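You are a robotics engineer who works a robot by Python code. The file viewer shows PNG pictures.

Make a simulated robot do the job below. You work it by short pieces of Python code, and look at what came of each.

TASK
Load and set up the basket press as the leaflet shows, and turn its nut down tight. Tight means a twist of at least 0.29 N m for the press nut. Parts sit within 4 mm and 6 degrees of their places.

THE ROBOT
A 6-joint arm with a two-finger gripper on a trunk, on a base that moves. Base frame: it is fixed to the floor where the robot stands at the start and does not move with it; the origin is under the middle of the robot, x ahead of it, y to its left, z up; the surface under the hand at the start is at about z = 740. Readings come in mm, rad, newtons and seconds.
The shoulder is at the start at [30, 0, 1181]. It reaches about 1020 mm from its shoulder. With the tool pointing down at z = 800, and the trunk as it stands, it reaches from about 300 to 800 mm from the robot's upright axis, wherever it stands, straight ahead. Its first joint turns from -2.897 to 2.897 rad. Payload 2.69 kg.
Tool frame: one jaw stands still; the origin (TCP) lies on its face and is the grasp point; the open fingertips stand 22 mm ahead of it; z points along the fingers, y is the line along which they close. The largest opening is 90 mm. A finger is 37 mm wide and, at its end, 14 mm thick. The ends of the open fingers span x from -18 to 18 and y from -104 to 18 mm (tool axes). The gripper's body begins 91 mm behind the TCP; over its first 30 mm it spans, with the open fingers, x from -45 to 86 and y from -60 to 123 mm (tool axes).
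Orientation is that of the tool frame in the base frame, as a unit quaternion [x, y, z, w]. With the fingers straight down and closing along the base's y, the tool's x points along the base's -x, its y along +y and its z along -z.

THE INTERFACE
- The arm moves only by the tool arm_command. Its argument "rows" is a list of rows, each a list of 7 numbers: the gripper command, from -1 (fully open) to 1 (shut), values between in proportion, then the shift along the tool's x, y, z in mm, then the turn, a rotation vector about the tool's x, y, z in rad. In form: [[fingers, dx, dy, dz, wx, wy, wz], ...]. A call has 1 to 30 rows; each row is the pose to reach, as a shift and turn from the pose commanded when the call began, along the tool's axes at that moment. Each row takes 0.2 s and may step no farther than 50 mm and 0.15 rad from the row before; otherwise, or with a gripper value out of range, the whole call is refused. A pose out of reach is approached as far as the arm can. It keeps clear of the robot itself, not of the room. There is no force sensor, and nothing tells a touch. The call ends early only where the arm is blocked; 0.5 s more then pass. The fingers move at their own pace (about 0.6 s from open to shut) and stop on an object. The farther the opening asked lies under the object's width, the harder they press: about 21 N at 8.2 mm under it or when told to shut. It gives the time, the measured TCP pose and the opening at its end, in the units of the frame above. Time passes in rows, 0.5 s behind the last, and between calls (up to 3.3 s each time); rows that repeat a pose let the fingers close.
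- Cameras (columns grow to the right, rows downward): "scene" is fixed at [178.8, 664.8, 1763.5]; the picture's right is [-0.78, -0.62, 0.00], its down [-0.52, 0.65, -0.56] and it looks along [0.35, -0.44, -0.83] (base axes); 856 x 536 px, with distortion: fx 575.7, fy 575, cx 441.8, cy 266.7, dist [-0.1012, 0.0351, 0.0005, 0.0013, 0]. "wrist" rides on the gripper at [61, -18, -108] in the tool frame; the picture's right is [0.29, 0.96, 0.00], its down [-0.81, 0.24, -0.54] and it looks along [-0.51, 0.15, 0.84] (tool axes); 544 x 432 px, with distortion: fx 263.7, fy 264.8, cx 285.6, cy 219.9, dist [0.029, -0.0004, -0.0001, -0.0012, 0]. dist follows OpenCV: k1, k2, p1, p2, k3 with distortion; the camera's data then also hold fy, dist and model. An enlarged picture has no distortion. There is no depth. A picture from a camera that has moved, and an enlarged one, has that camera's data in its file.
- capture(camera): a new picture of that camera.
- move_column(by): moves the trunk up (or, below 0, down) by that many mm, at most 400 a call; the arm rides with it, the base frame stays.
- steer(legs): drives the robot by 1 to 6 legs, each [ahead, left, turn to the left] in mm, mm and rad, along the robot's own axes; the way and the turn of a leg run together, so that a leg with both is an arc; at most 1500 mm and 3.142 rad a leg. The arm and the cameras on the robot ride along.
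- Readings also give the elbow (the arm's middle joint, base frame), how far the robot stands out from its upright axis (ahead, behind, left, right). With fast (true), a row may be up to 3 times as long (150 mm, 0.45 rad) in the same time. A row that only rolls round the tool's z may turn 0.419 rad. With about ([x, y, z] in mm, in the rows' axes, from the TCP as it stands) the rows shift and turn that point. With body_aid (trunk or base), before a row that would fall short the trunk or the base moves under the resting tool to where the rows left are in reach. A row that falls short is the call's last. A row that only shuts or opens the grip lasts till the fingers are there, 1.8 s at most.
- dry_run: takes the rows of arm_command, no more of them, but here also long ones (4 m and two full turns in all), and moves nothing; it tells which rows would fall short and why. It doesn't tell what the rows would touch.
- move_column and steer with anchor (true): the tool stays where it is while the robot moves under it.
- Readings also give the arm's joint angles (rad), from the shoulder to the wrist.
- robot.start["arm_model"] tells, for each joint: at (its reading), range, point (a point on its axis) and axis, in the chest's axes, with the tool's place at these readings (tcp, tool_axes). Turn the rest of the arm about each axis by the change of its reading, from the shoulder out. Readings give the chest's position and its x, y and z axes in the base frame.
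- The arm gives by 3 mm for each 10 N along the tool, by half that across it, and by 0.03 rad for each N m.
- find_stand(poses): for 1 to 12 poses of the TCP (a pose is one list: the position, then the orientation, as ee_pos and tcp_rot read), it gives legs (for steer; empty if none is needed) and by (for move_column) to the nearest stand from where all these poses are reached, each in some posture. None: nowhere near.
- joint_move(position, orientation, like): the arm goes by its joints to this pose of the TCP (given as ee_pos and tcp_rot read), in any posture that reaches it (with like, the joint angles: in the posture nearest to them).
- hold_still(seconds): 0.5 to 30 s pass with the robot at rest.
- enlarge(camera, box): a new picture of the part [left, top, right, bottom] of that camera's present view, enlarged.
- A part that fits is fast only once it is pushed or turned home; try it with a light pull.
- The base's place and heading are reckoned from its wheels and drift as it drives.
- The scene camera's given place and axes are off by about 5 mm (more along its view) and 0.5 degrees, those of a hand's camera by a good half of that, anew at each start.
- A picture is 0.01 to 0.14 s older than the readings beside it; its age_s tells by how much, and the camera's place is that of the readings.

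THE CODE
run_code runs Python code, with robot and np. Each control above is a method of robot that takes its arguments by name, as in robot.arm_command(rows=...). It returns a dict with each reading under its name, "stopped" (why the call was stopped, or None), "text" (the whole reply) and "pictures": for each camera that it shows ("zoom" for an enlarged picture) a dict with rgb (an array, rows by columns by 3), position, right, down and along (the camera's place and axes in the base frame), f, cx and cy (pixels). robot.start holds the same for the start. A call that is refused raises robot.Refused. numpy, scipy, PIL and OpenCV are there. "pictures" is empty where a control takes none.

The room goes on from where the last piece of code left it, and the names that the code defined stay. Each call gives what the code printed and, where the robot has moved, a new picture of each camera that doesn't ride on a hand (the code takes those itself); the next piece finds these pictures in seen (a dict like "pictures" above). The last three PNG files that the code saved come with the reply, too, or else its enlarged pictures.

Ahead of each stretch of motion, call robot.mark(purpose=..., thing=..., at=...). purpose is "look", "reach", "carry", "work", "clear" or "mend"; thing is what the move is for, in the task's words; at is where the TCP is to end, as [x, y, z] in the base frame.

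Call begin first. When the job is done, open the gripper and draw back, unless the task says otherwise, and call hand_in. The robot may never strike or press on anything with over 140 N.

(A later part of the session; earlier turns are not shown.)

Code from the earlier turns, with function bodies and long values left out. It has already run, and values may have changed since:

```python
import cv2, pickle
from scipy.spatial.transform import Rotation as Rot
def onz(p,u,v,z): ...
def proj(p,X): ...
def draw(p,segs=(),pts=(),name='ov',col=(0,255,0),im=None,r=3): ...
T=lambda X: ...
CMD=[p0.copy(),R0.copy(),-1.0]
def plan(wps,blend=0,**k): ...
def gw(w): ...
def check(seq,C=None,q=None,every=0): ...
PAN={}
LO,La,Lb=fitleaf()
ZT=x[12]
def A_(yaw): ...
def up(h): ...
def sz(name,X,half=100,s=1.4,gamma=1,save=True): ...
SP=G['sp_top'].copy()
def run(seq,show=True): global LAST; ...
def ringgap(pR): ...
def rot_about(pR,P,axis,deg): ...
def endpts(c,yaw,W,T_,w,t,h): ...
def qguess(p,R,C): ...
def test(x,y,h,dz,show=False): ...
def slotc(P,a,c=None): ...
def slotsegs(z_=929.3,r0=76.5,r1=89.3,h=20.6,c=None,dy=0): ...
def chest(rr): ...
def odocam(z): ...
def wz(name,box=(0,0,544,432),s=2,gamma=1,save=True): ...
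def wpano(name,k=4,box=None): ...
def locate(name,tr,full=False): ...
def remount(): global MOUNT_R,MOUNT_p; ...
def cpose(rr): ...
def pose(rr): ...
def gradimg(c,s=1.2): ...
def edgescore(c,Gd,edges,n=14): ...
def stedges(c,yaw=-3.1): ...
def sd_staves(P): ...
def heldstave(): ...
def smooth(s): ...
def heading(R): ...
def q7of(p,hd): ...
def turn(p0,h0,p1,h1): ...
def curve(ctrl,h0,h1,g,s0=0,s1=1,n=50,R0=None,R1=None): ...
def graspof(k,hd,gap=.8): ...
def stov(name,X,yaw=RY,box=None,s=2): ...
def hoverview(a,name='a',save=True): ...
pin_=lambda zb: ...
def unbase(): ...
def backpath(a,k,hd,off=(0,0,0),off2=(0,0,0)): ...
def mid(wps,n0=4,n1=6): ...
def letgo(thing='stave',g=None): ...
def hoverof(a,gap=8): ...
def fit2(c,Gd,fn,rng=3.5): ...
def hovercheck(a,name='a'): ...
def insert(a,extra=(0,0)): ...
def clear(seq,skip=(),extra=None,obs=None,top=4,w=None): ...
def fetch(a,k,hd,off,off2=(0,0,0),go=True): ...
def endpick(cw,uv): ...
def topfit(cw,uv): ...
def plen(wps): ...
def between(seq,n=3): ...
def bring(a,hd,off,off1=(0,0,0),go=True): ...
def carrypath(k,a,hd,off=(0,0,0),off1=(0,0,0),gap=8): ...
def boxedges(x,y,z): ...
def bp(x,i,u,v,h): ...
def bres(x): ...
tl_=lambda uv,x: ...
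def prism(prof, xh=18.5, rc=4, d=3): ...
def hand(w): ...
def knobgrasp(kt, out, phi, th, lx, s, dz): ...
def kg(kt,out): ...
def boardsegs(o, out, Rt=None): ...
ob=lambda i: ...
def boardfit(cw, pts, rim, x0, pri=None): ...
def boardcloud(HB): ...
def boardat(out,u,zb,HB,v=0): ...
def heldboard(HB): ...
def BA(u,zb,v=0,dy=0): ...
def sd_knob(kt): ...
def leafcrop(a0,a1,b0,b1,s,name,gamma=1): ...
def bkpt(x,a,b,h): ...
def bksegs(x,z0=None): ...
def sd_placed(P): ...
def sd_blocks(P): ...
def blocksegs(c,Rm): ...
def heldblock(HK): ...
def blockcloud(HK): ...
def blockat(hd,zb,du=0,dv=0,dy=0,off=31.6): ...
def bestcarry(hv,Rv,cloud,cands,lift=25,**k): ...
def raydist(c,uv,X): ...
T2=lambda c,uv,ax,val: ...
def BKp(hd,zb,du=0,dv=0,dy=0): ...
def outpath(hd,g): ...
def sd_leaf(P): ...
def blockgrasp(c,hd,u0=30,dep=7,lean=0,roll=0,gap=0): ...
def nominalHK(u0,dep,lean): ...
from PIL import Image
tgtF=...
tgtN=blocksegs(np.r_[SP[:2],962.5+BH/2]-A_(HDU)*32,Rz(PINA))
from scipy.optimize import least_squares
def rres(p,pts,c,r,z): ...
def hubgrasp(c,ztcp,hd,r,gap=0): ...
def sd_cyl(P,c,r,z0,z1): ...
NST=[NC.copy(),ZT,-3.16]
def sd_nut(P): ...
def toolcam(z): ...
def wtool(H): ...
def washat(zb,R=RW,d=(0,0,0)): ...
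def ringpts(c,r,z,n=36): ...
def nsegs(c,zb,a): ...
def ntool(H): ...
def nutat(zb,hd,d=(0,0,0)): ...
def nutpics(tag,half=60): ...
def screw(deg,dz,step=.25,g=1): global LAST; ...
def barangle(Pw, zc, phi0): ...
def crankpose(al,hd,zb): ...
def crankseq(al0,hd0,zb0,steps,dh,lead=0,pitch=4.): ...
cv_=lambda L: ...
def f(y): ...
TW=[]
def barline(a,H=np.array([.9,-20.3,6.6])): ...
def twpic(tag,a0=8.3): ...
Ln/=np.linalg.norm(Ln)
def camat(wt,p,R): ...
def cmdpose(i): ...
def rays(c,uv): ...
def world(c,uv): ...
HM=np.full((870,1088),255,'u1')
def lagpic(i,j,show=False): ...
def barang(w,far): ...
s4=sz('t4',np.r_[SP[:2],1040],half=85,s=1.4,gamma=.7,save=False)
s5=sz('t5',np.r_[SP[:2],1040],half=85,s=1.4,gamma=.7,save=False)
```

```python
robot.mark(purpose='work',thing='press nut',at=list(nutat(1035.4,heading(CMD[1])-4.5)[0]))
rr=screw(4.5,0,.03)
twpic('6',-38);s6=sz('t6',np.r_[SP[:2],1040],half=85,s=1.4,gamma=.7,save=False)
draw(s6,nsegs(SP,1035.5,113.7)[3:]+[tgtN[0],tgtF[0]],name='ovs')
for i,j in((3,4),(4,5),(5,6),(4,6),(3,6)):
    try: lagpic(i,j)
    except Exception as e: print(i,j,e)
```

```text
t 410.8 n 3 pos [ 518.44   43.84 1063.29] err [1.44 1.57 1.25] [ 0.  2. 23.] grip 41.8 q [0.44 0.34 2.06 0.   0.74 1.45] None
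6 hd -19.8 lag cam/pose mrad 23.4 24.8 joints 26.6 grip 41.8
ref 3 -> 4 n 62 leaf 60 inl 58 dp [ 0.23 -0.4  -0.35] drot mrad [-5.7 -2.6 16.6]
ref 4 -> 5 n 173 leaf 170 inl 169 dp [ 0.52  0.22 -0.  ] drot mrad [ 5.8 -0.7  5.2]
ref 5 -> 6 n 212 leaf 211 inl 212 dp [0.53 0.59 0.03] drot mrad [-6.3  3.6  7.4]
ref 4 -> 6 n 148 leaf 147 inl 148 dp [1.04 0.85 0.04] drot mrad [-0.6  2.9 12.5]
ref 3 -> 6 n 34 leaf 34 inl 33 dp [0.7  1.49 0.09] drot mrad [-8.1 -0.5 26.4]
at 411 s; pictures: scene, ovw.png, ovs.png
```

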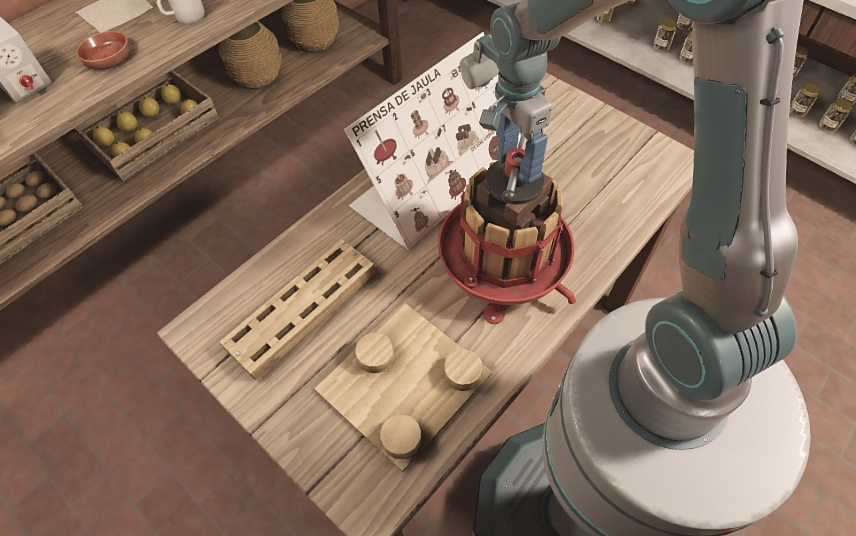

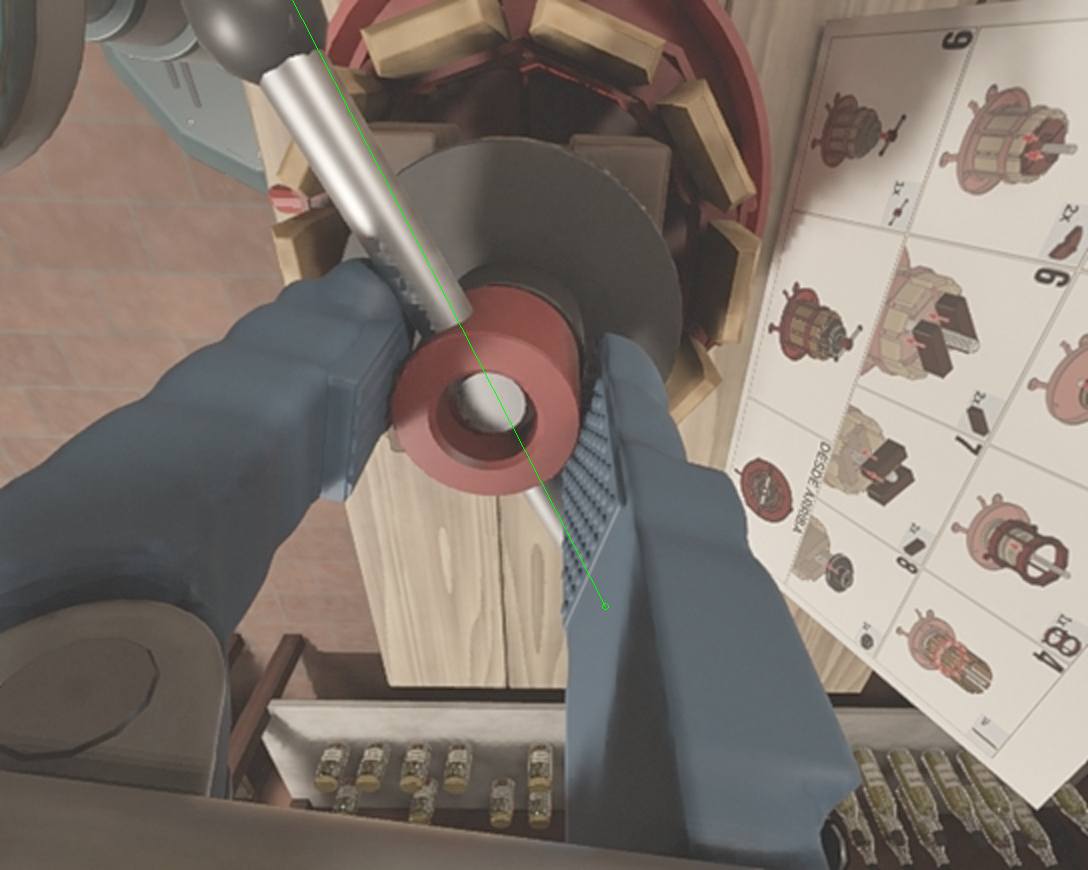

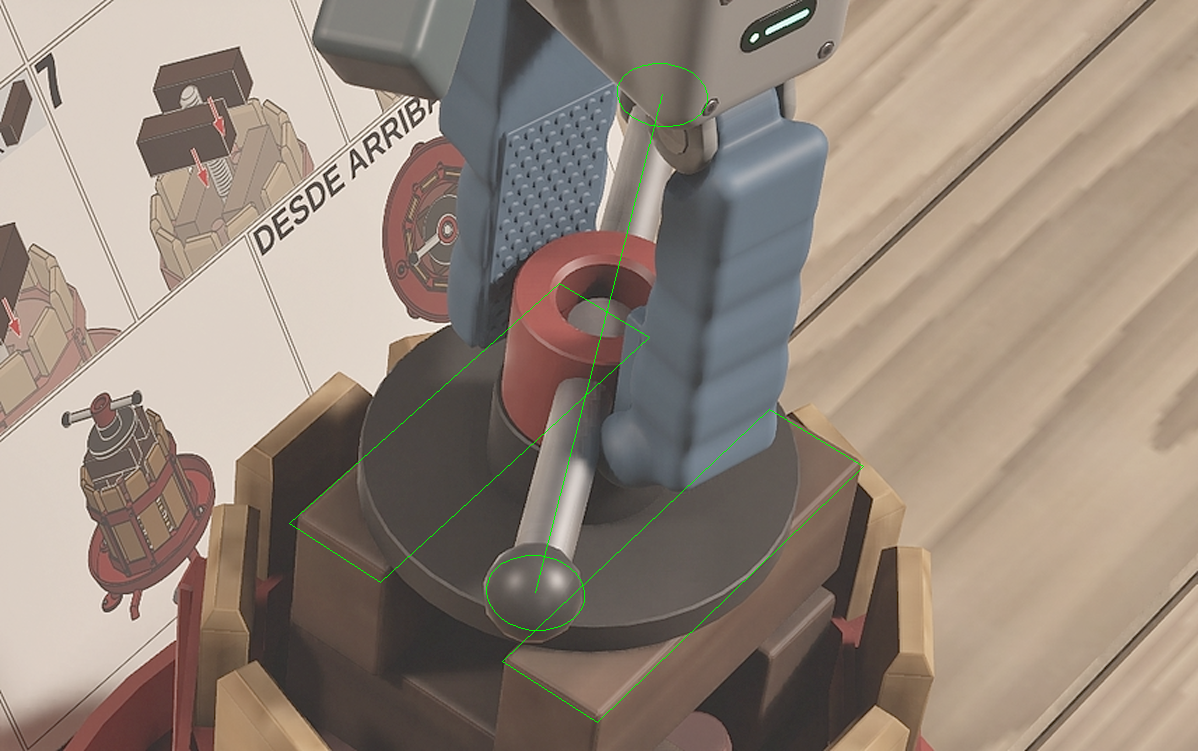

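```python
NST[:]=[SP[:2].copy(),1035.4,113.5]
p0,R0=CMD[0].copy(),CMD[1].copy();h0=heading(R0);G60=gw(60)
def off_(dz,dh,dy): 
    p,R,_=nutat(1035.44+dz,h0+dh);return p+A_(h0+dh)*dy,R
o1=off_(1,7.5,1.5);o2=off_(13,12,3.5);o3=off_(36,13,5)
pend=np.array([500,-70,1175.])
cv=curve([o3[0],o3[0]+up(45),pend+np.array((5,50,-10)),pend],h0+13,h0+13,-1)
first=[(o1[0],o1[1],G60),(o2[0],o2[1],G60),(o3[0],o3[1],G60)]
save=list(CMD);CMD[:]=[o3[0],o3[1],G60];rest=plan(cv,v=44,vstart=30,acc=12,vend=12);CMD[:]=save
seq=first+rest
for s_ in seq: print(s_[0].round(),round(heading(s_[1])),round(s_[2],2),end=' ');clear([s_],top=2)
check(seq)
rr=letgo('press nut',G60)
robot.mark(purpose='clear',thing='press nut',at=list(pend))
rr=run(seq)
s7=sz('t7',np.r_[SP[:2],960],half=150,s=1.6,gamma=.8,save=True)
s8=sz('t8',np.r_[SP[:2],1040],half=85,s=1.4,gamma=.7,save=False)
draw(s8,nsegs(SP,1035.5,113.5)+[tgtN[0],tgtF[0]],name='ovs')
w9=wz('t9',s=2,gamma=.7)
```

```text
[ 519.   45. 1063.] -12 -0.33 clearance [(('fix', 'nut'), 0.3, 0), (('fix', 'washer'), 5.4, 0)]
[ 522.   46. 1075.] -8 -0.33 clearance [(('fix', 'nut'), 3.5, 0), (('jaw', 'nut'), 11.0, 0)]
[ 523.   46. 1098.] -7 -0.33 clearance [(('fix', 'nut'), 10.0, 0), (('jaw', 'nut'), 23.0, 0)]
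[ 523.   46. 1106.] -7 -1.0 clearance [(('fix', 'nut'), 17.1, 0), (('fix', 'spindle'), 29.8, 0)]
[ 521.   38. 1123.] -7 -1.0 clearance [(('fix', 'nut'), 34.0, 0), (('fix', 'spindle'), 45.1, 0)]
[ 516.   17. 1143.] -7 -1.0 clearance [(('fix', 'nut'), 54.2, 0), (('fix', 'spindle'), 64.6, 0)]
[ 509.  -16. 1160.] -7 -1.0 clearance [(('fix', 'nut'), 73.3, 0), (('fix', 'spindle'), 88.6, 0)]
[ 503.  -44. 1169.] -7 -1.0 clearance [(('fix', 'nut'), 82.7, 0), (('fix', 'spindle'), 110.2, 0)]
[ 501.  -62. 1173.] -7 -1.0 clearance [(('fix', 'nut'), 89.8, 0), (('fix', 'spindle'), 125.0, 0)]
[ 500.  -70. 1175.] -7 -1.0 clearance [(('fix', 'nut'), 93.4, 0), (('fix', 'spindle'), 131.3, 0)]
n 10 ik err 0.0000 max dq [0.07 0.03 0.06 0.   0.06 0.1 ] qmin [ 0.43  0.25  1.78 -0.    0.74  1.03] qmax [ 0.66  0.35  2.05 -0.    1.07  1.35] end [ 0.66  0.29  1.78 -0.    1.07  1.03]
t 411.3 n 1 pos [ 518.37   43.38 1062.94] err [1.37 1.11 0.9 ] [ 1. -1.  2.] cum [1.37 1.11 0.9 ] [ 1. -1.  2.] grip 59.7 q [0.44 0.34 2.05 0.01 0.74 1.47]
t 413.7 n 10 pos [ 499.6   -69.52 1173.97] err [-0.4   0.48 -1.03] [ 4. -1. -1.] cum [-0.4   0.48 -1.03] [ 4. -1. -1.] grip 89.7 q [0.66 0.29 1.78 0.01 1.07 1.03]
at 414 s; pictures: scene, t7.png, ovs.png, t9.png
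```

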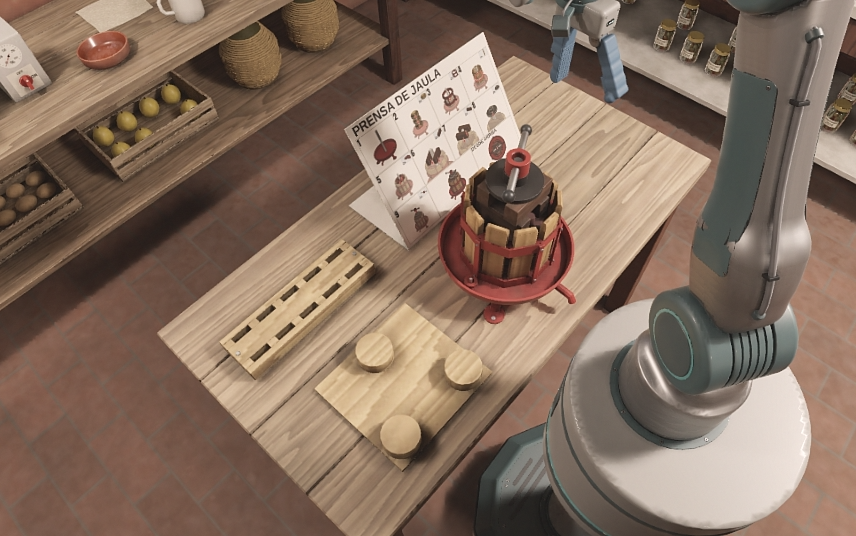

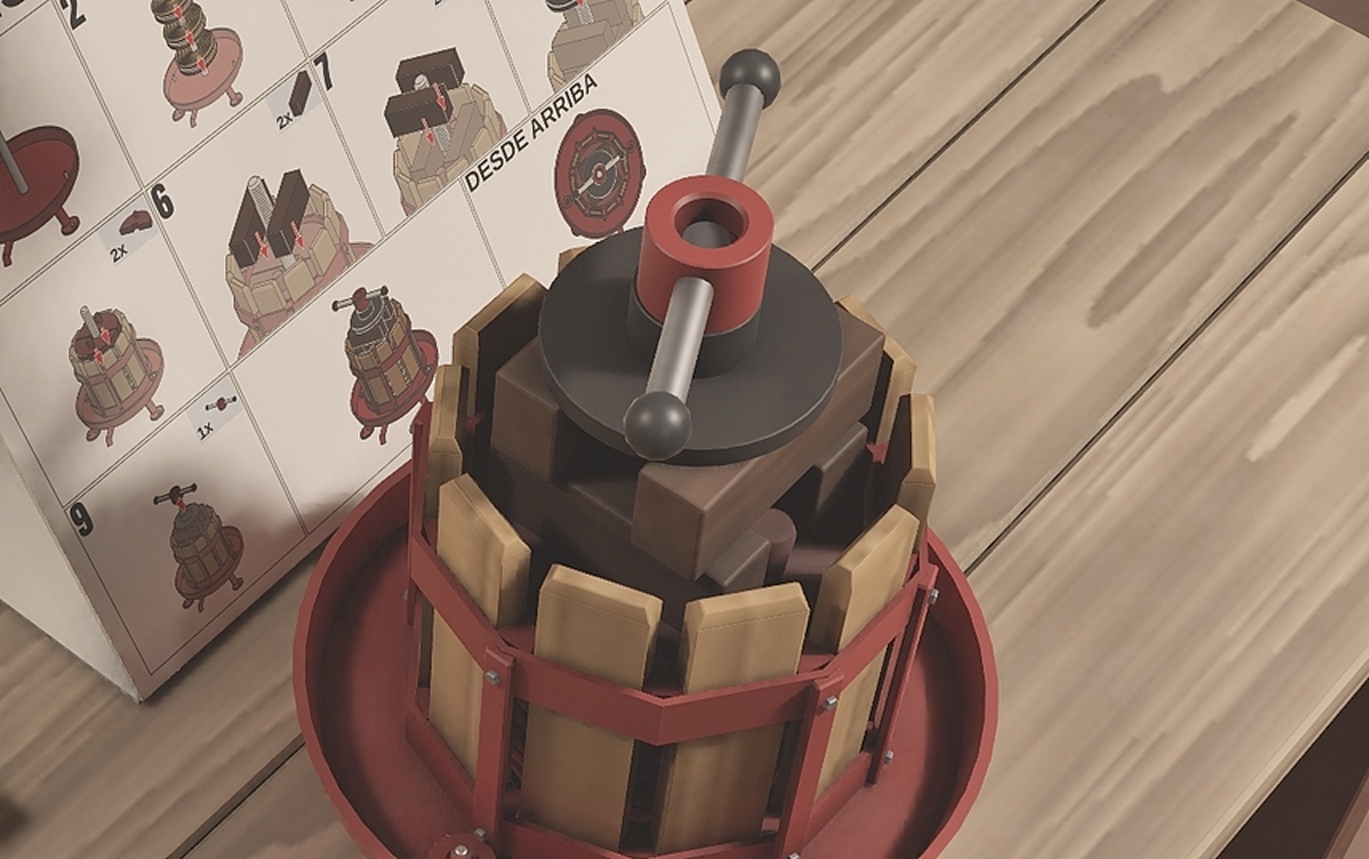

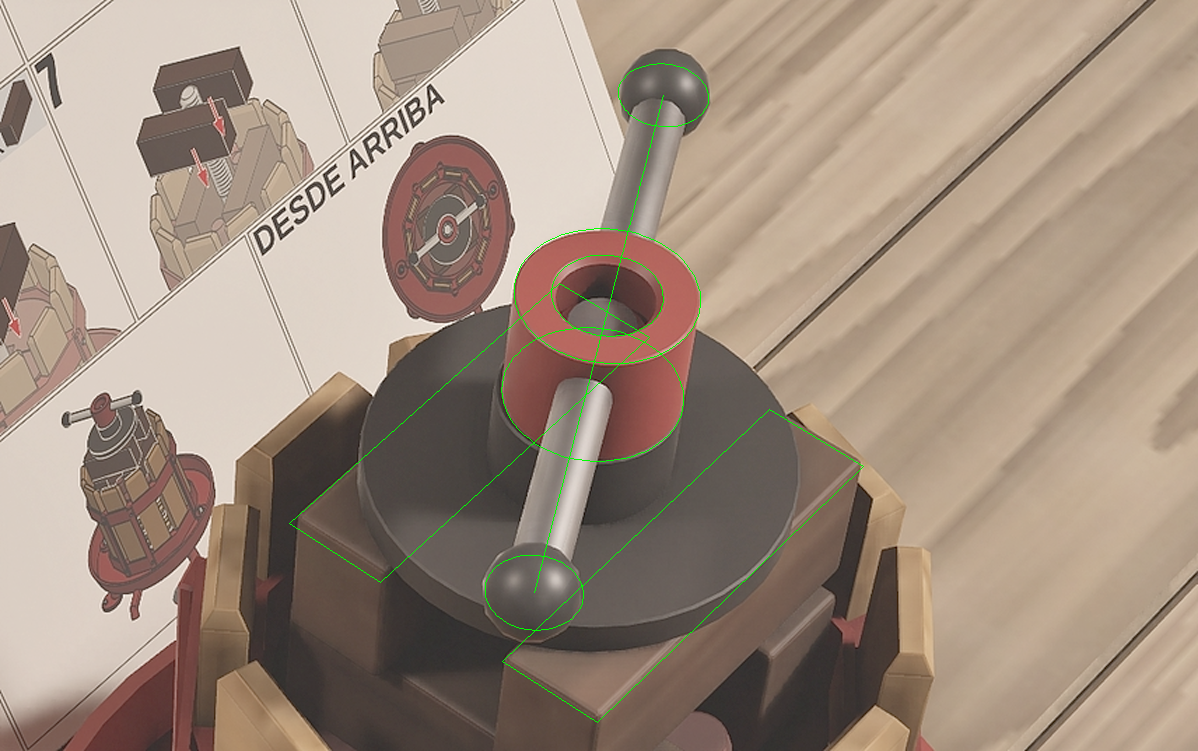

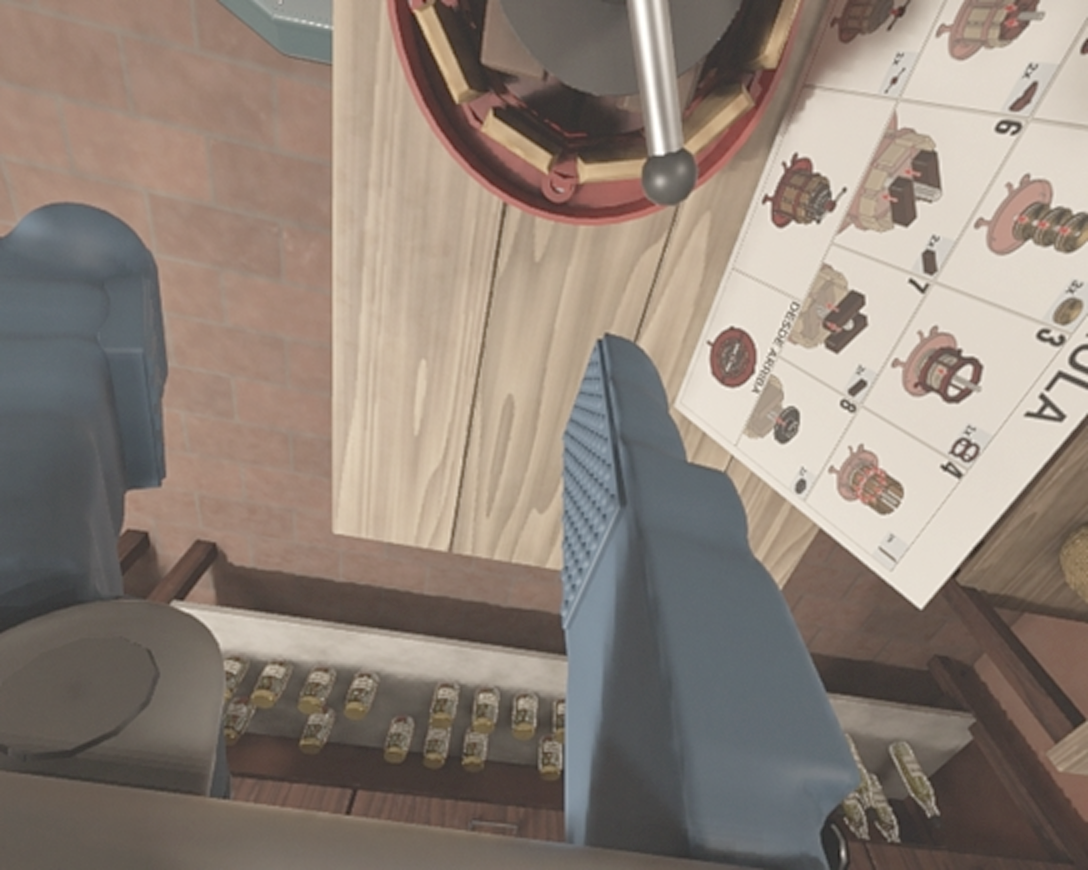

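```python
sE=sz('tE',np.r_[SP[:2],1058],half=36,s=1.6,gamma=.6)
def gray(n): return cv2.cvtColor(PAN[n]['rgb'],cv2.COLOR_RGB2GRAY).astype('f4')
def edge_y(n,x,y0,y1):
    g=cv2.GaussianBlur(gray(n),(0,0),1.5)[y0:y1,x-3:x+4].mean(1);d=np.abs(np.gradient(g));i=d.argmax();w=d[max(i-4,0):i+5]**2;return round(y0+max(i-4,0)+(w*np.arange(len(w))).sum()/w.sum(),1)
for n in('gD2','gF2','t1','t2','t3','tE'):
    print(n,'disc rim',[edge_y(n,x,a,b) for x,a,b in((1060,500,560),(1120,570,630),(1150,620,680),(110,530,580))],'block',[edge_y(n,x,a,b) for x,a,b in((1300,735,770),(1340,755,795))],'nut top',edge_y(n,690,95,200))
a=sz('b4s3',np.r_[SP[:2],990],half=95,s=1.4,gamma=.7,save=False)
d=np.dstack([gray('b4s2'),gray('b4s3'),gray('b4s3')]).astype('u1');Image.fromarray(d).save('cmp.png')
r=robot.capture(camera='scene');A=cv2.cvtColor(robot.start['pictures']['scene']['rgb'],cv2.COLOR_RGB2GRAY);B=cv2.cvtColor(r['pictures']['scene']['rgb'],cv2.COLOR_RGB2GRAY)
Image.fromarray(np.dstack([A,B,B])).resize((1498,938),Image.LANCZOS).save('cmp2.png')
```

```text
gD2 disc rim [np.float64(530.3), np.float64(595.8), np.float64(638.7), np.float64(563.0)] block [np.float64(748.5), np.float64(772.2)] nut top 111.8
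gF2 disc rim [np.float64(530.7), np.float64(595.9), np.float64(638.2), np.float64(554.8)] block [np.float64(748.5), np.float64(772.3)] nut top 170.6
t1 disc rim [np.float64(530.4), np.float64(595.2), np.float64(638.3), np.float64(567.1)] block [np.float64(748.6), np.float64(772.2)] nut top 197.6
t2 disc rim [np.float64(555.5), np.float64(592.6), np.float64(639.2), np.float64(563.7)] block [np.float64(748.7), np.float64(772.6)] nut top 179.1
t3 disc rim [np.float64(511.5), np.float64(603.0), np.float64(633.2), np.float64(564.8)] block [np.float64(749.5), np.float64(773.4)] nut top 181.0
tE disc rim [np.float64(530.1), np.float64(593.7), np.float64(637.1), np.float64(567.3)] block [np.float64(751.3), np.float64(775.5)] nut top 181.0
at 414 s; pictures: tE.png, cmp.png, cmp2.png
```

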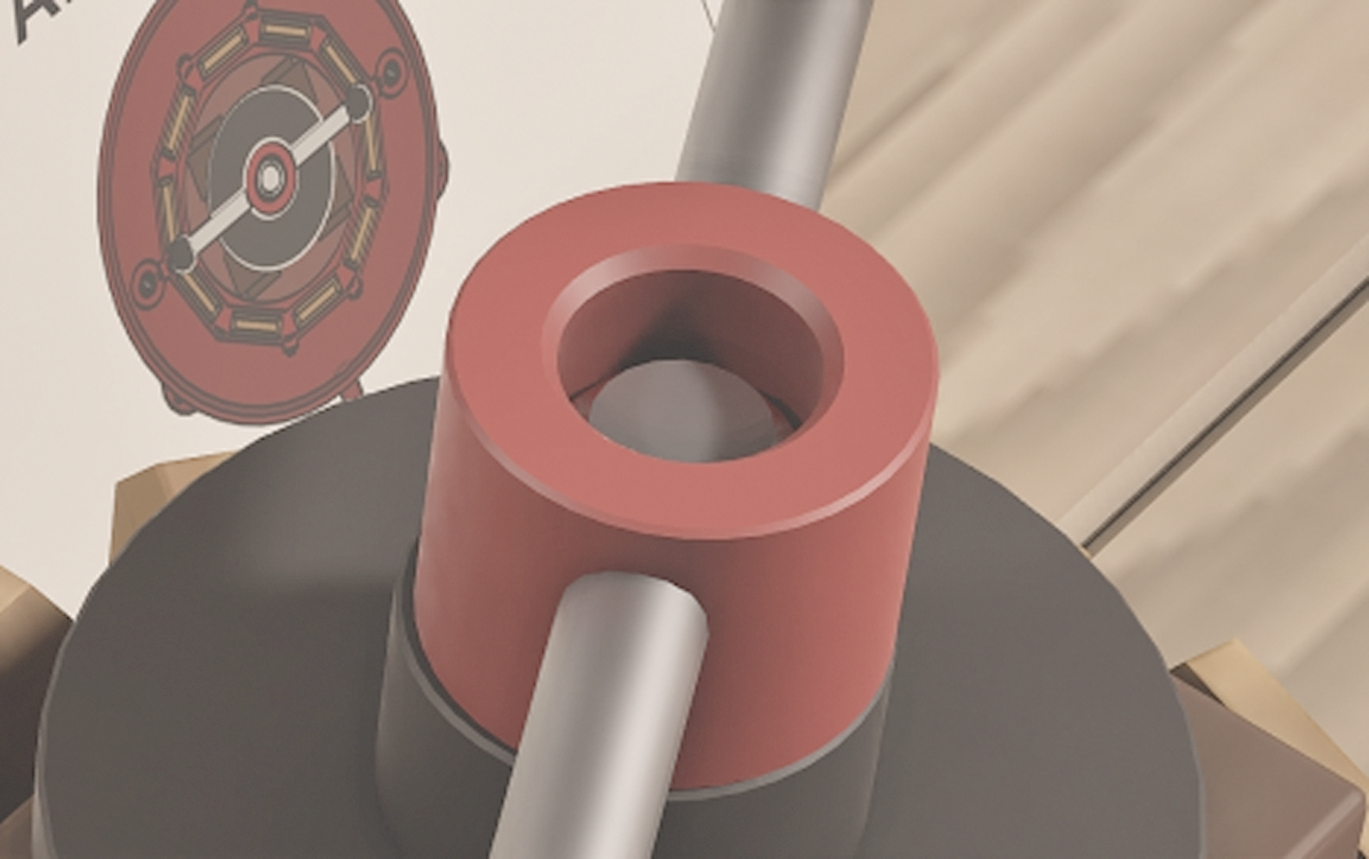

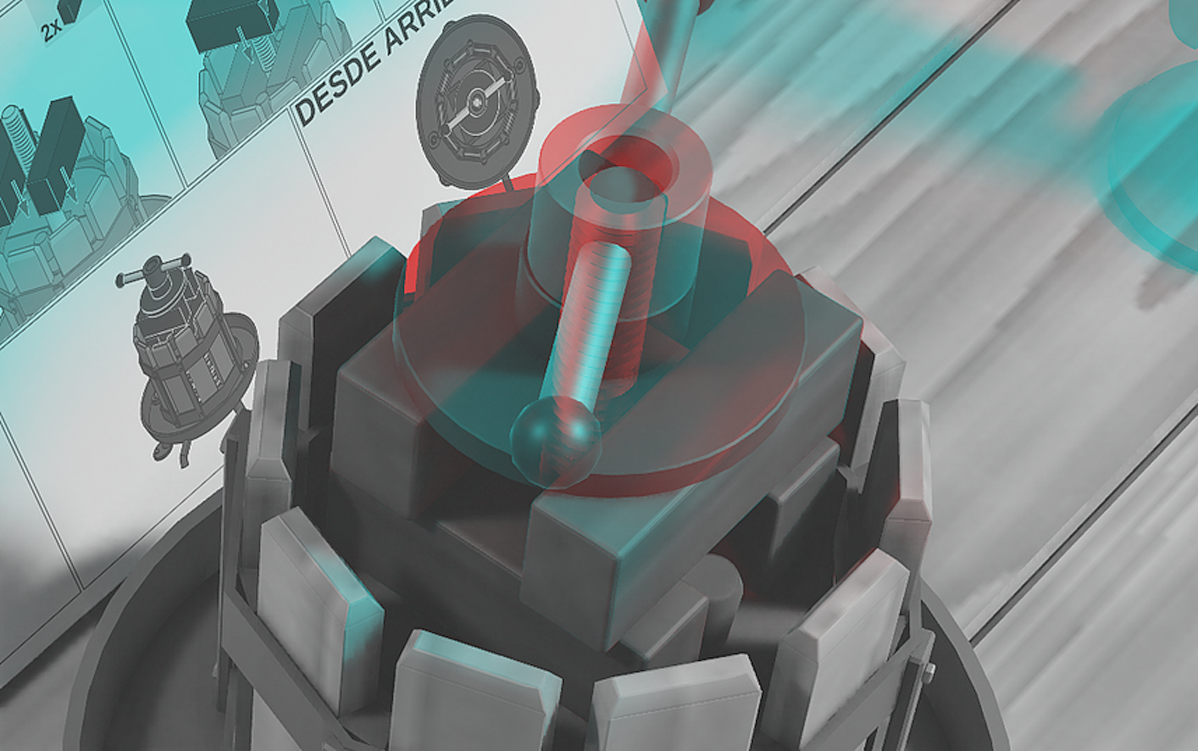

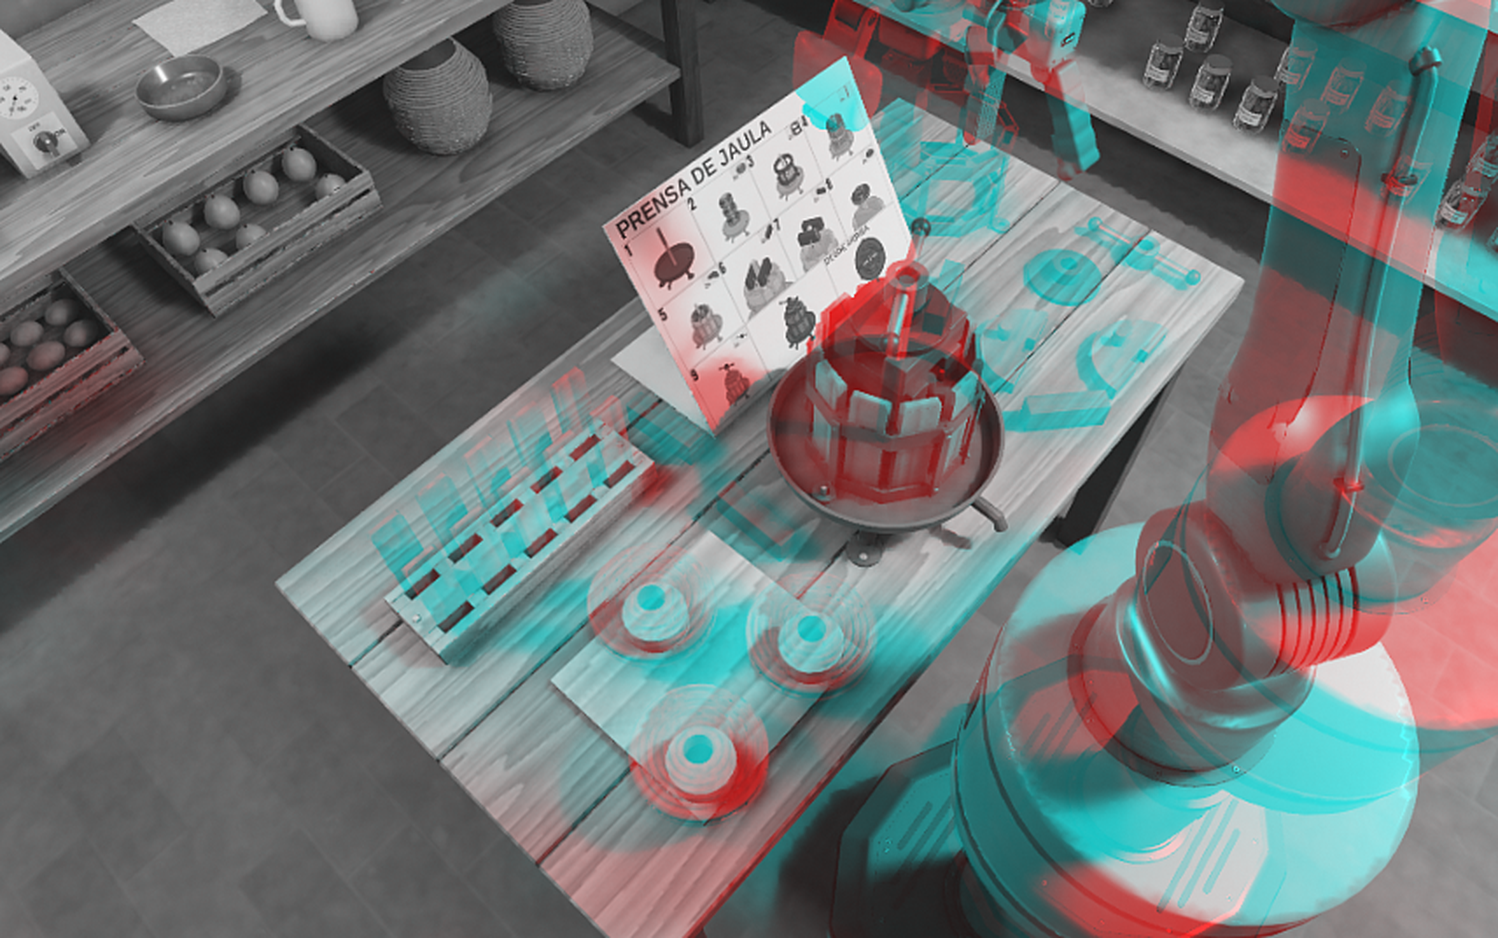

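Request:
hand_in()

```text
Handed in.
```

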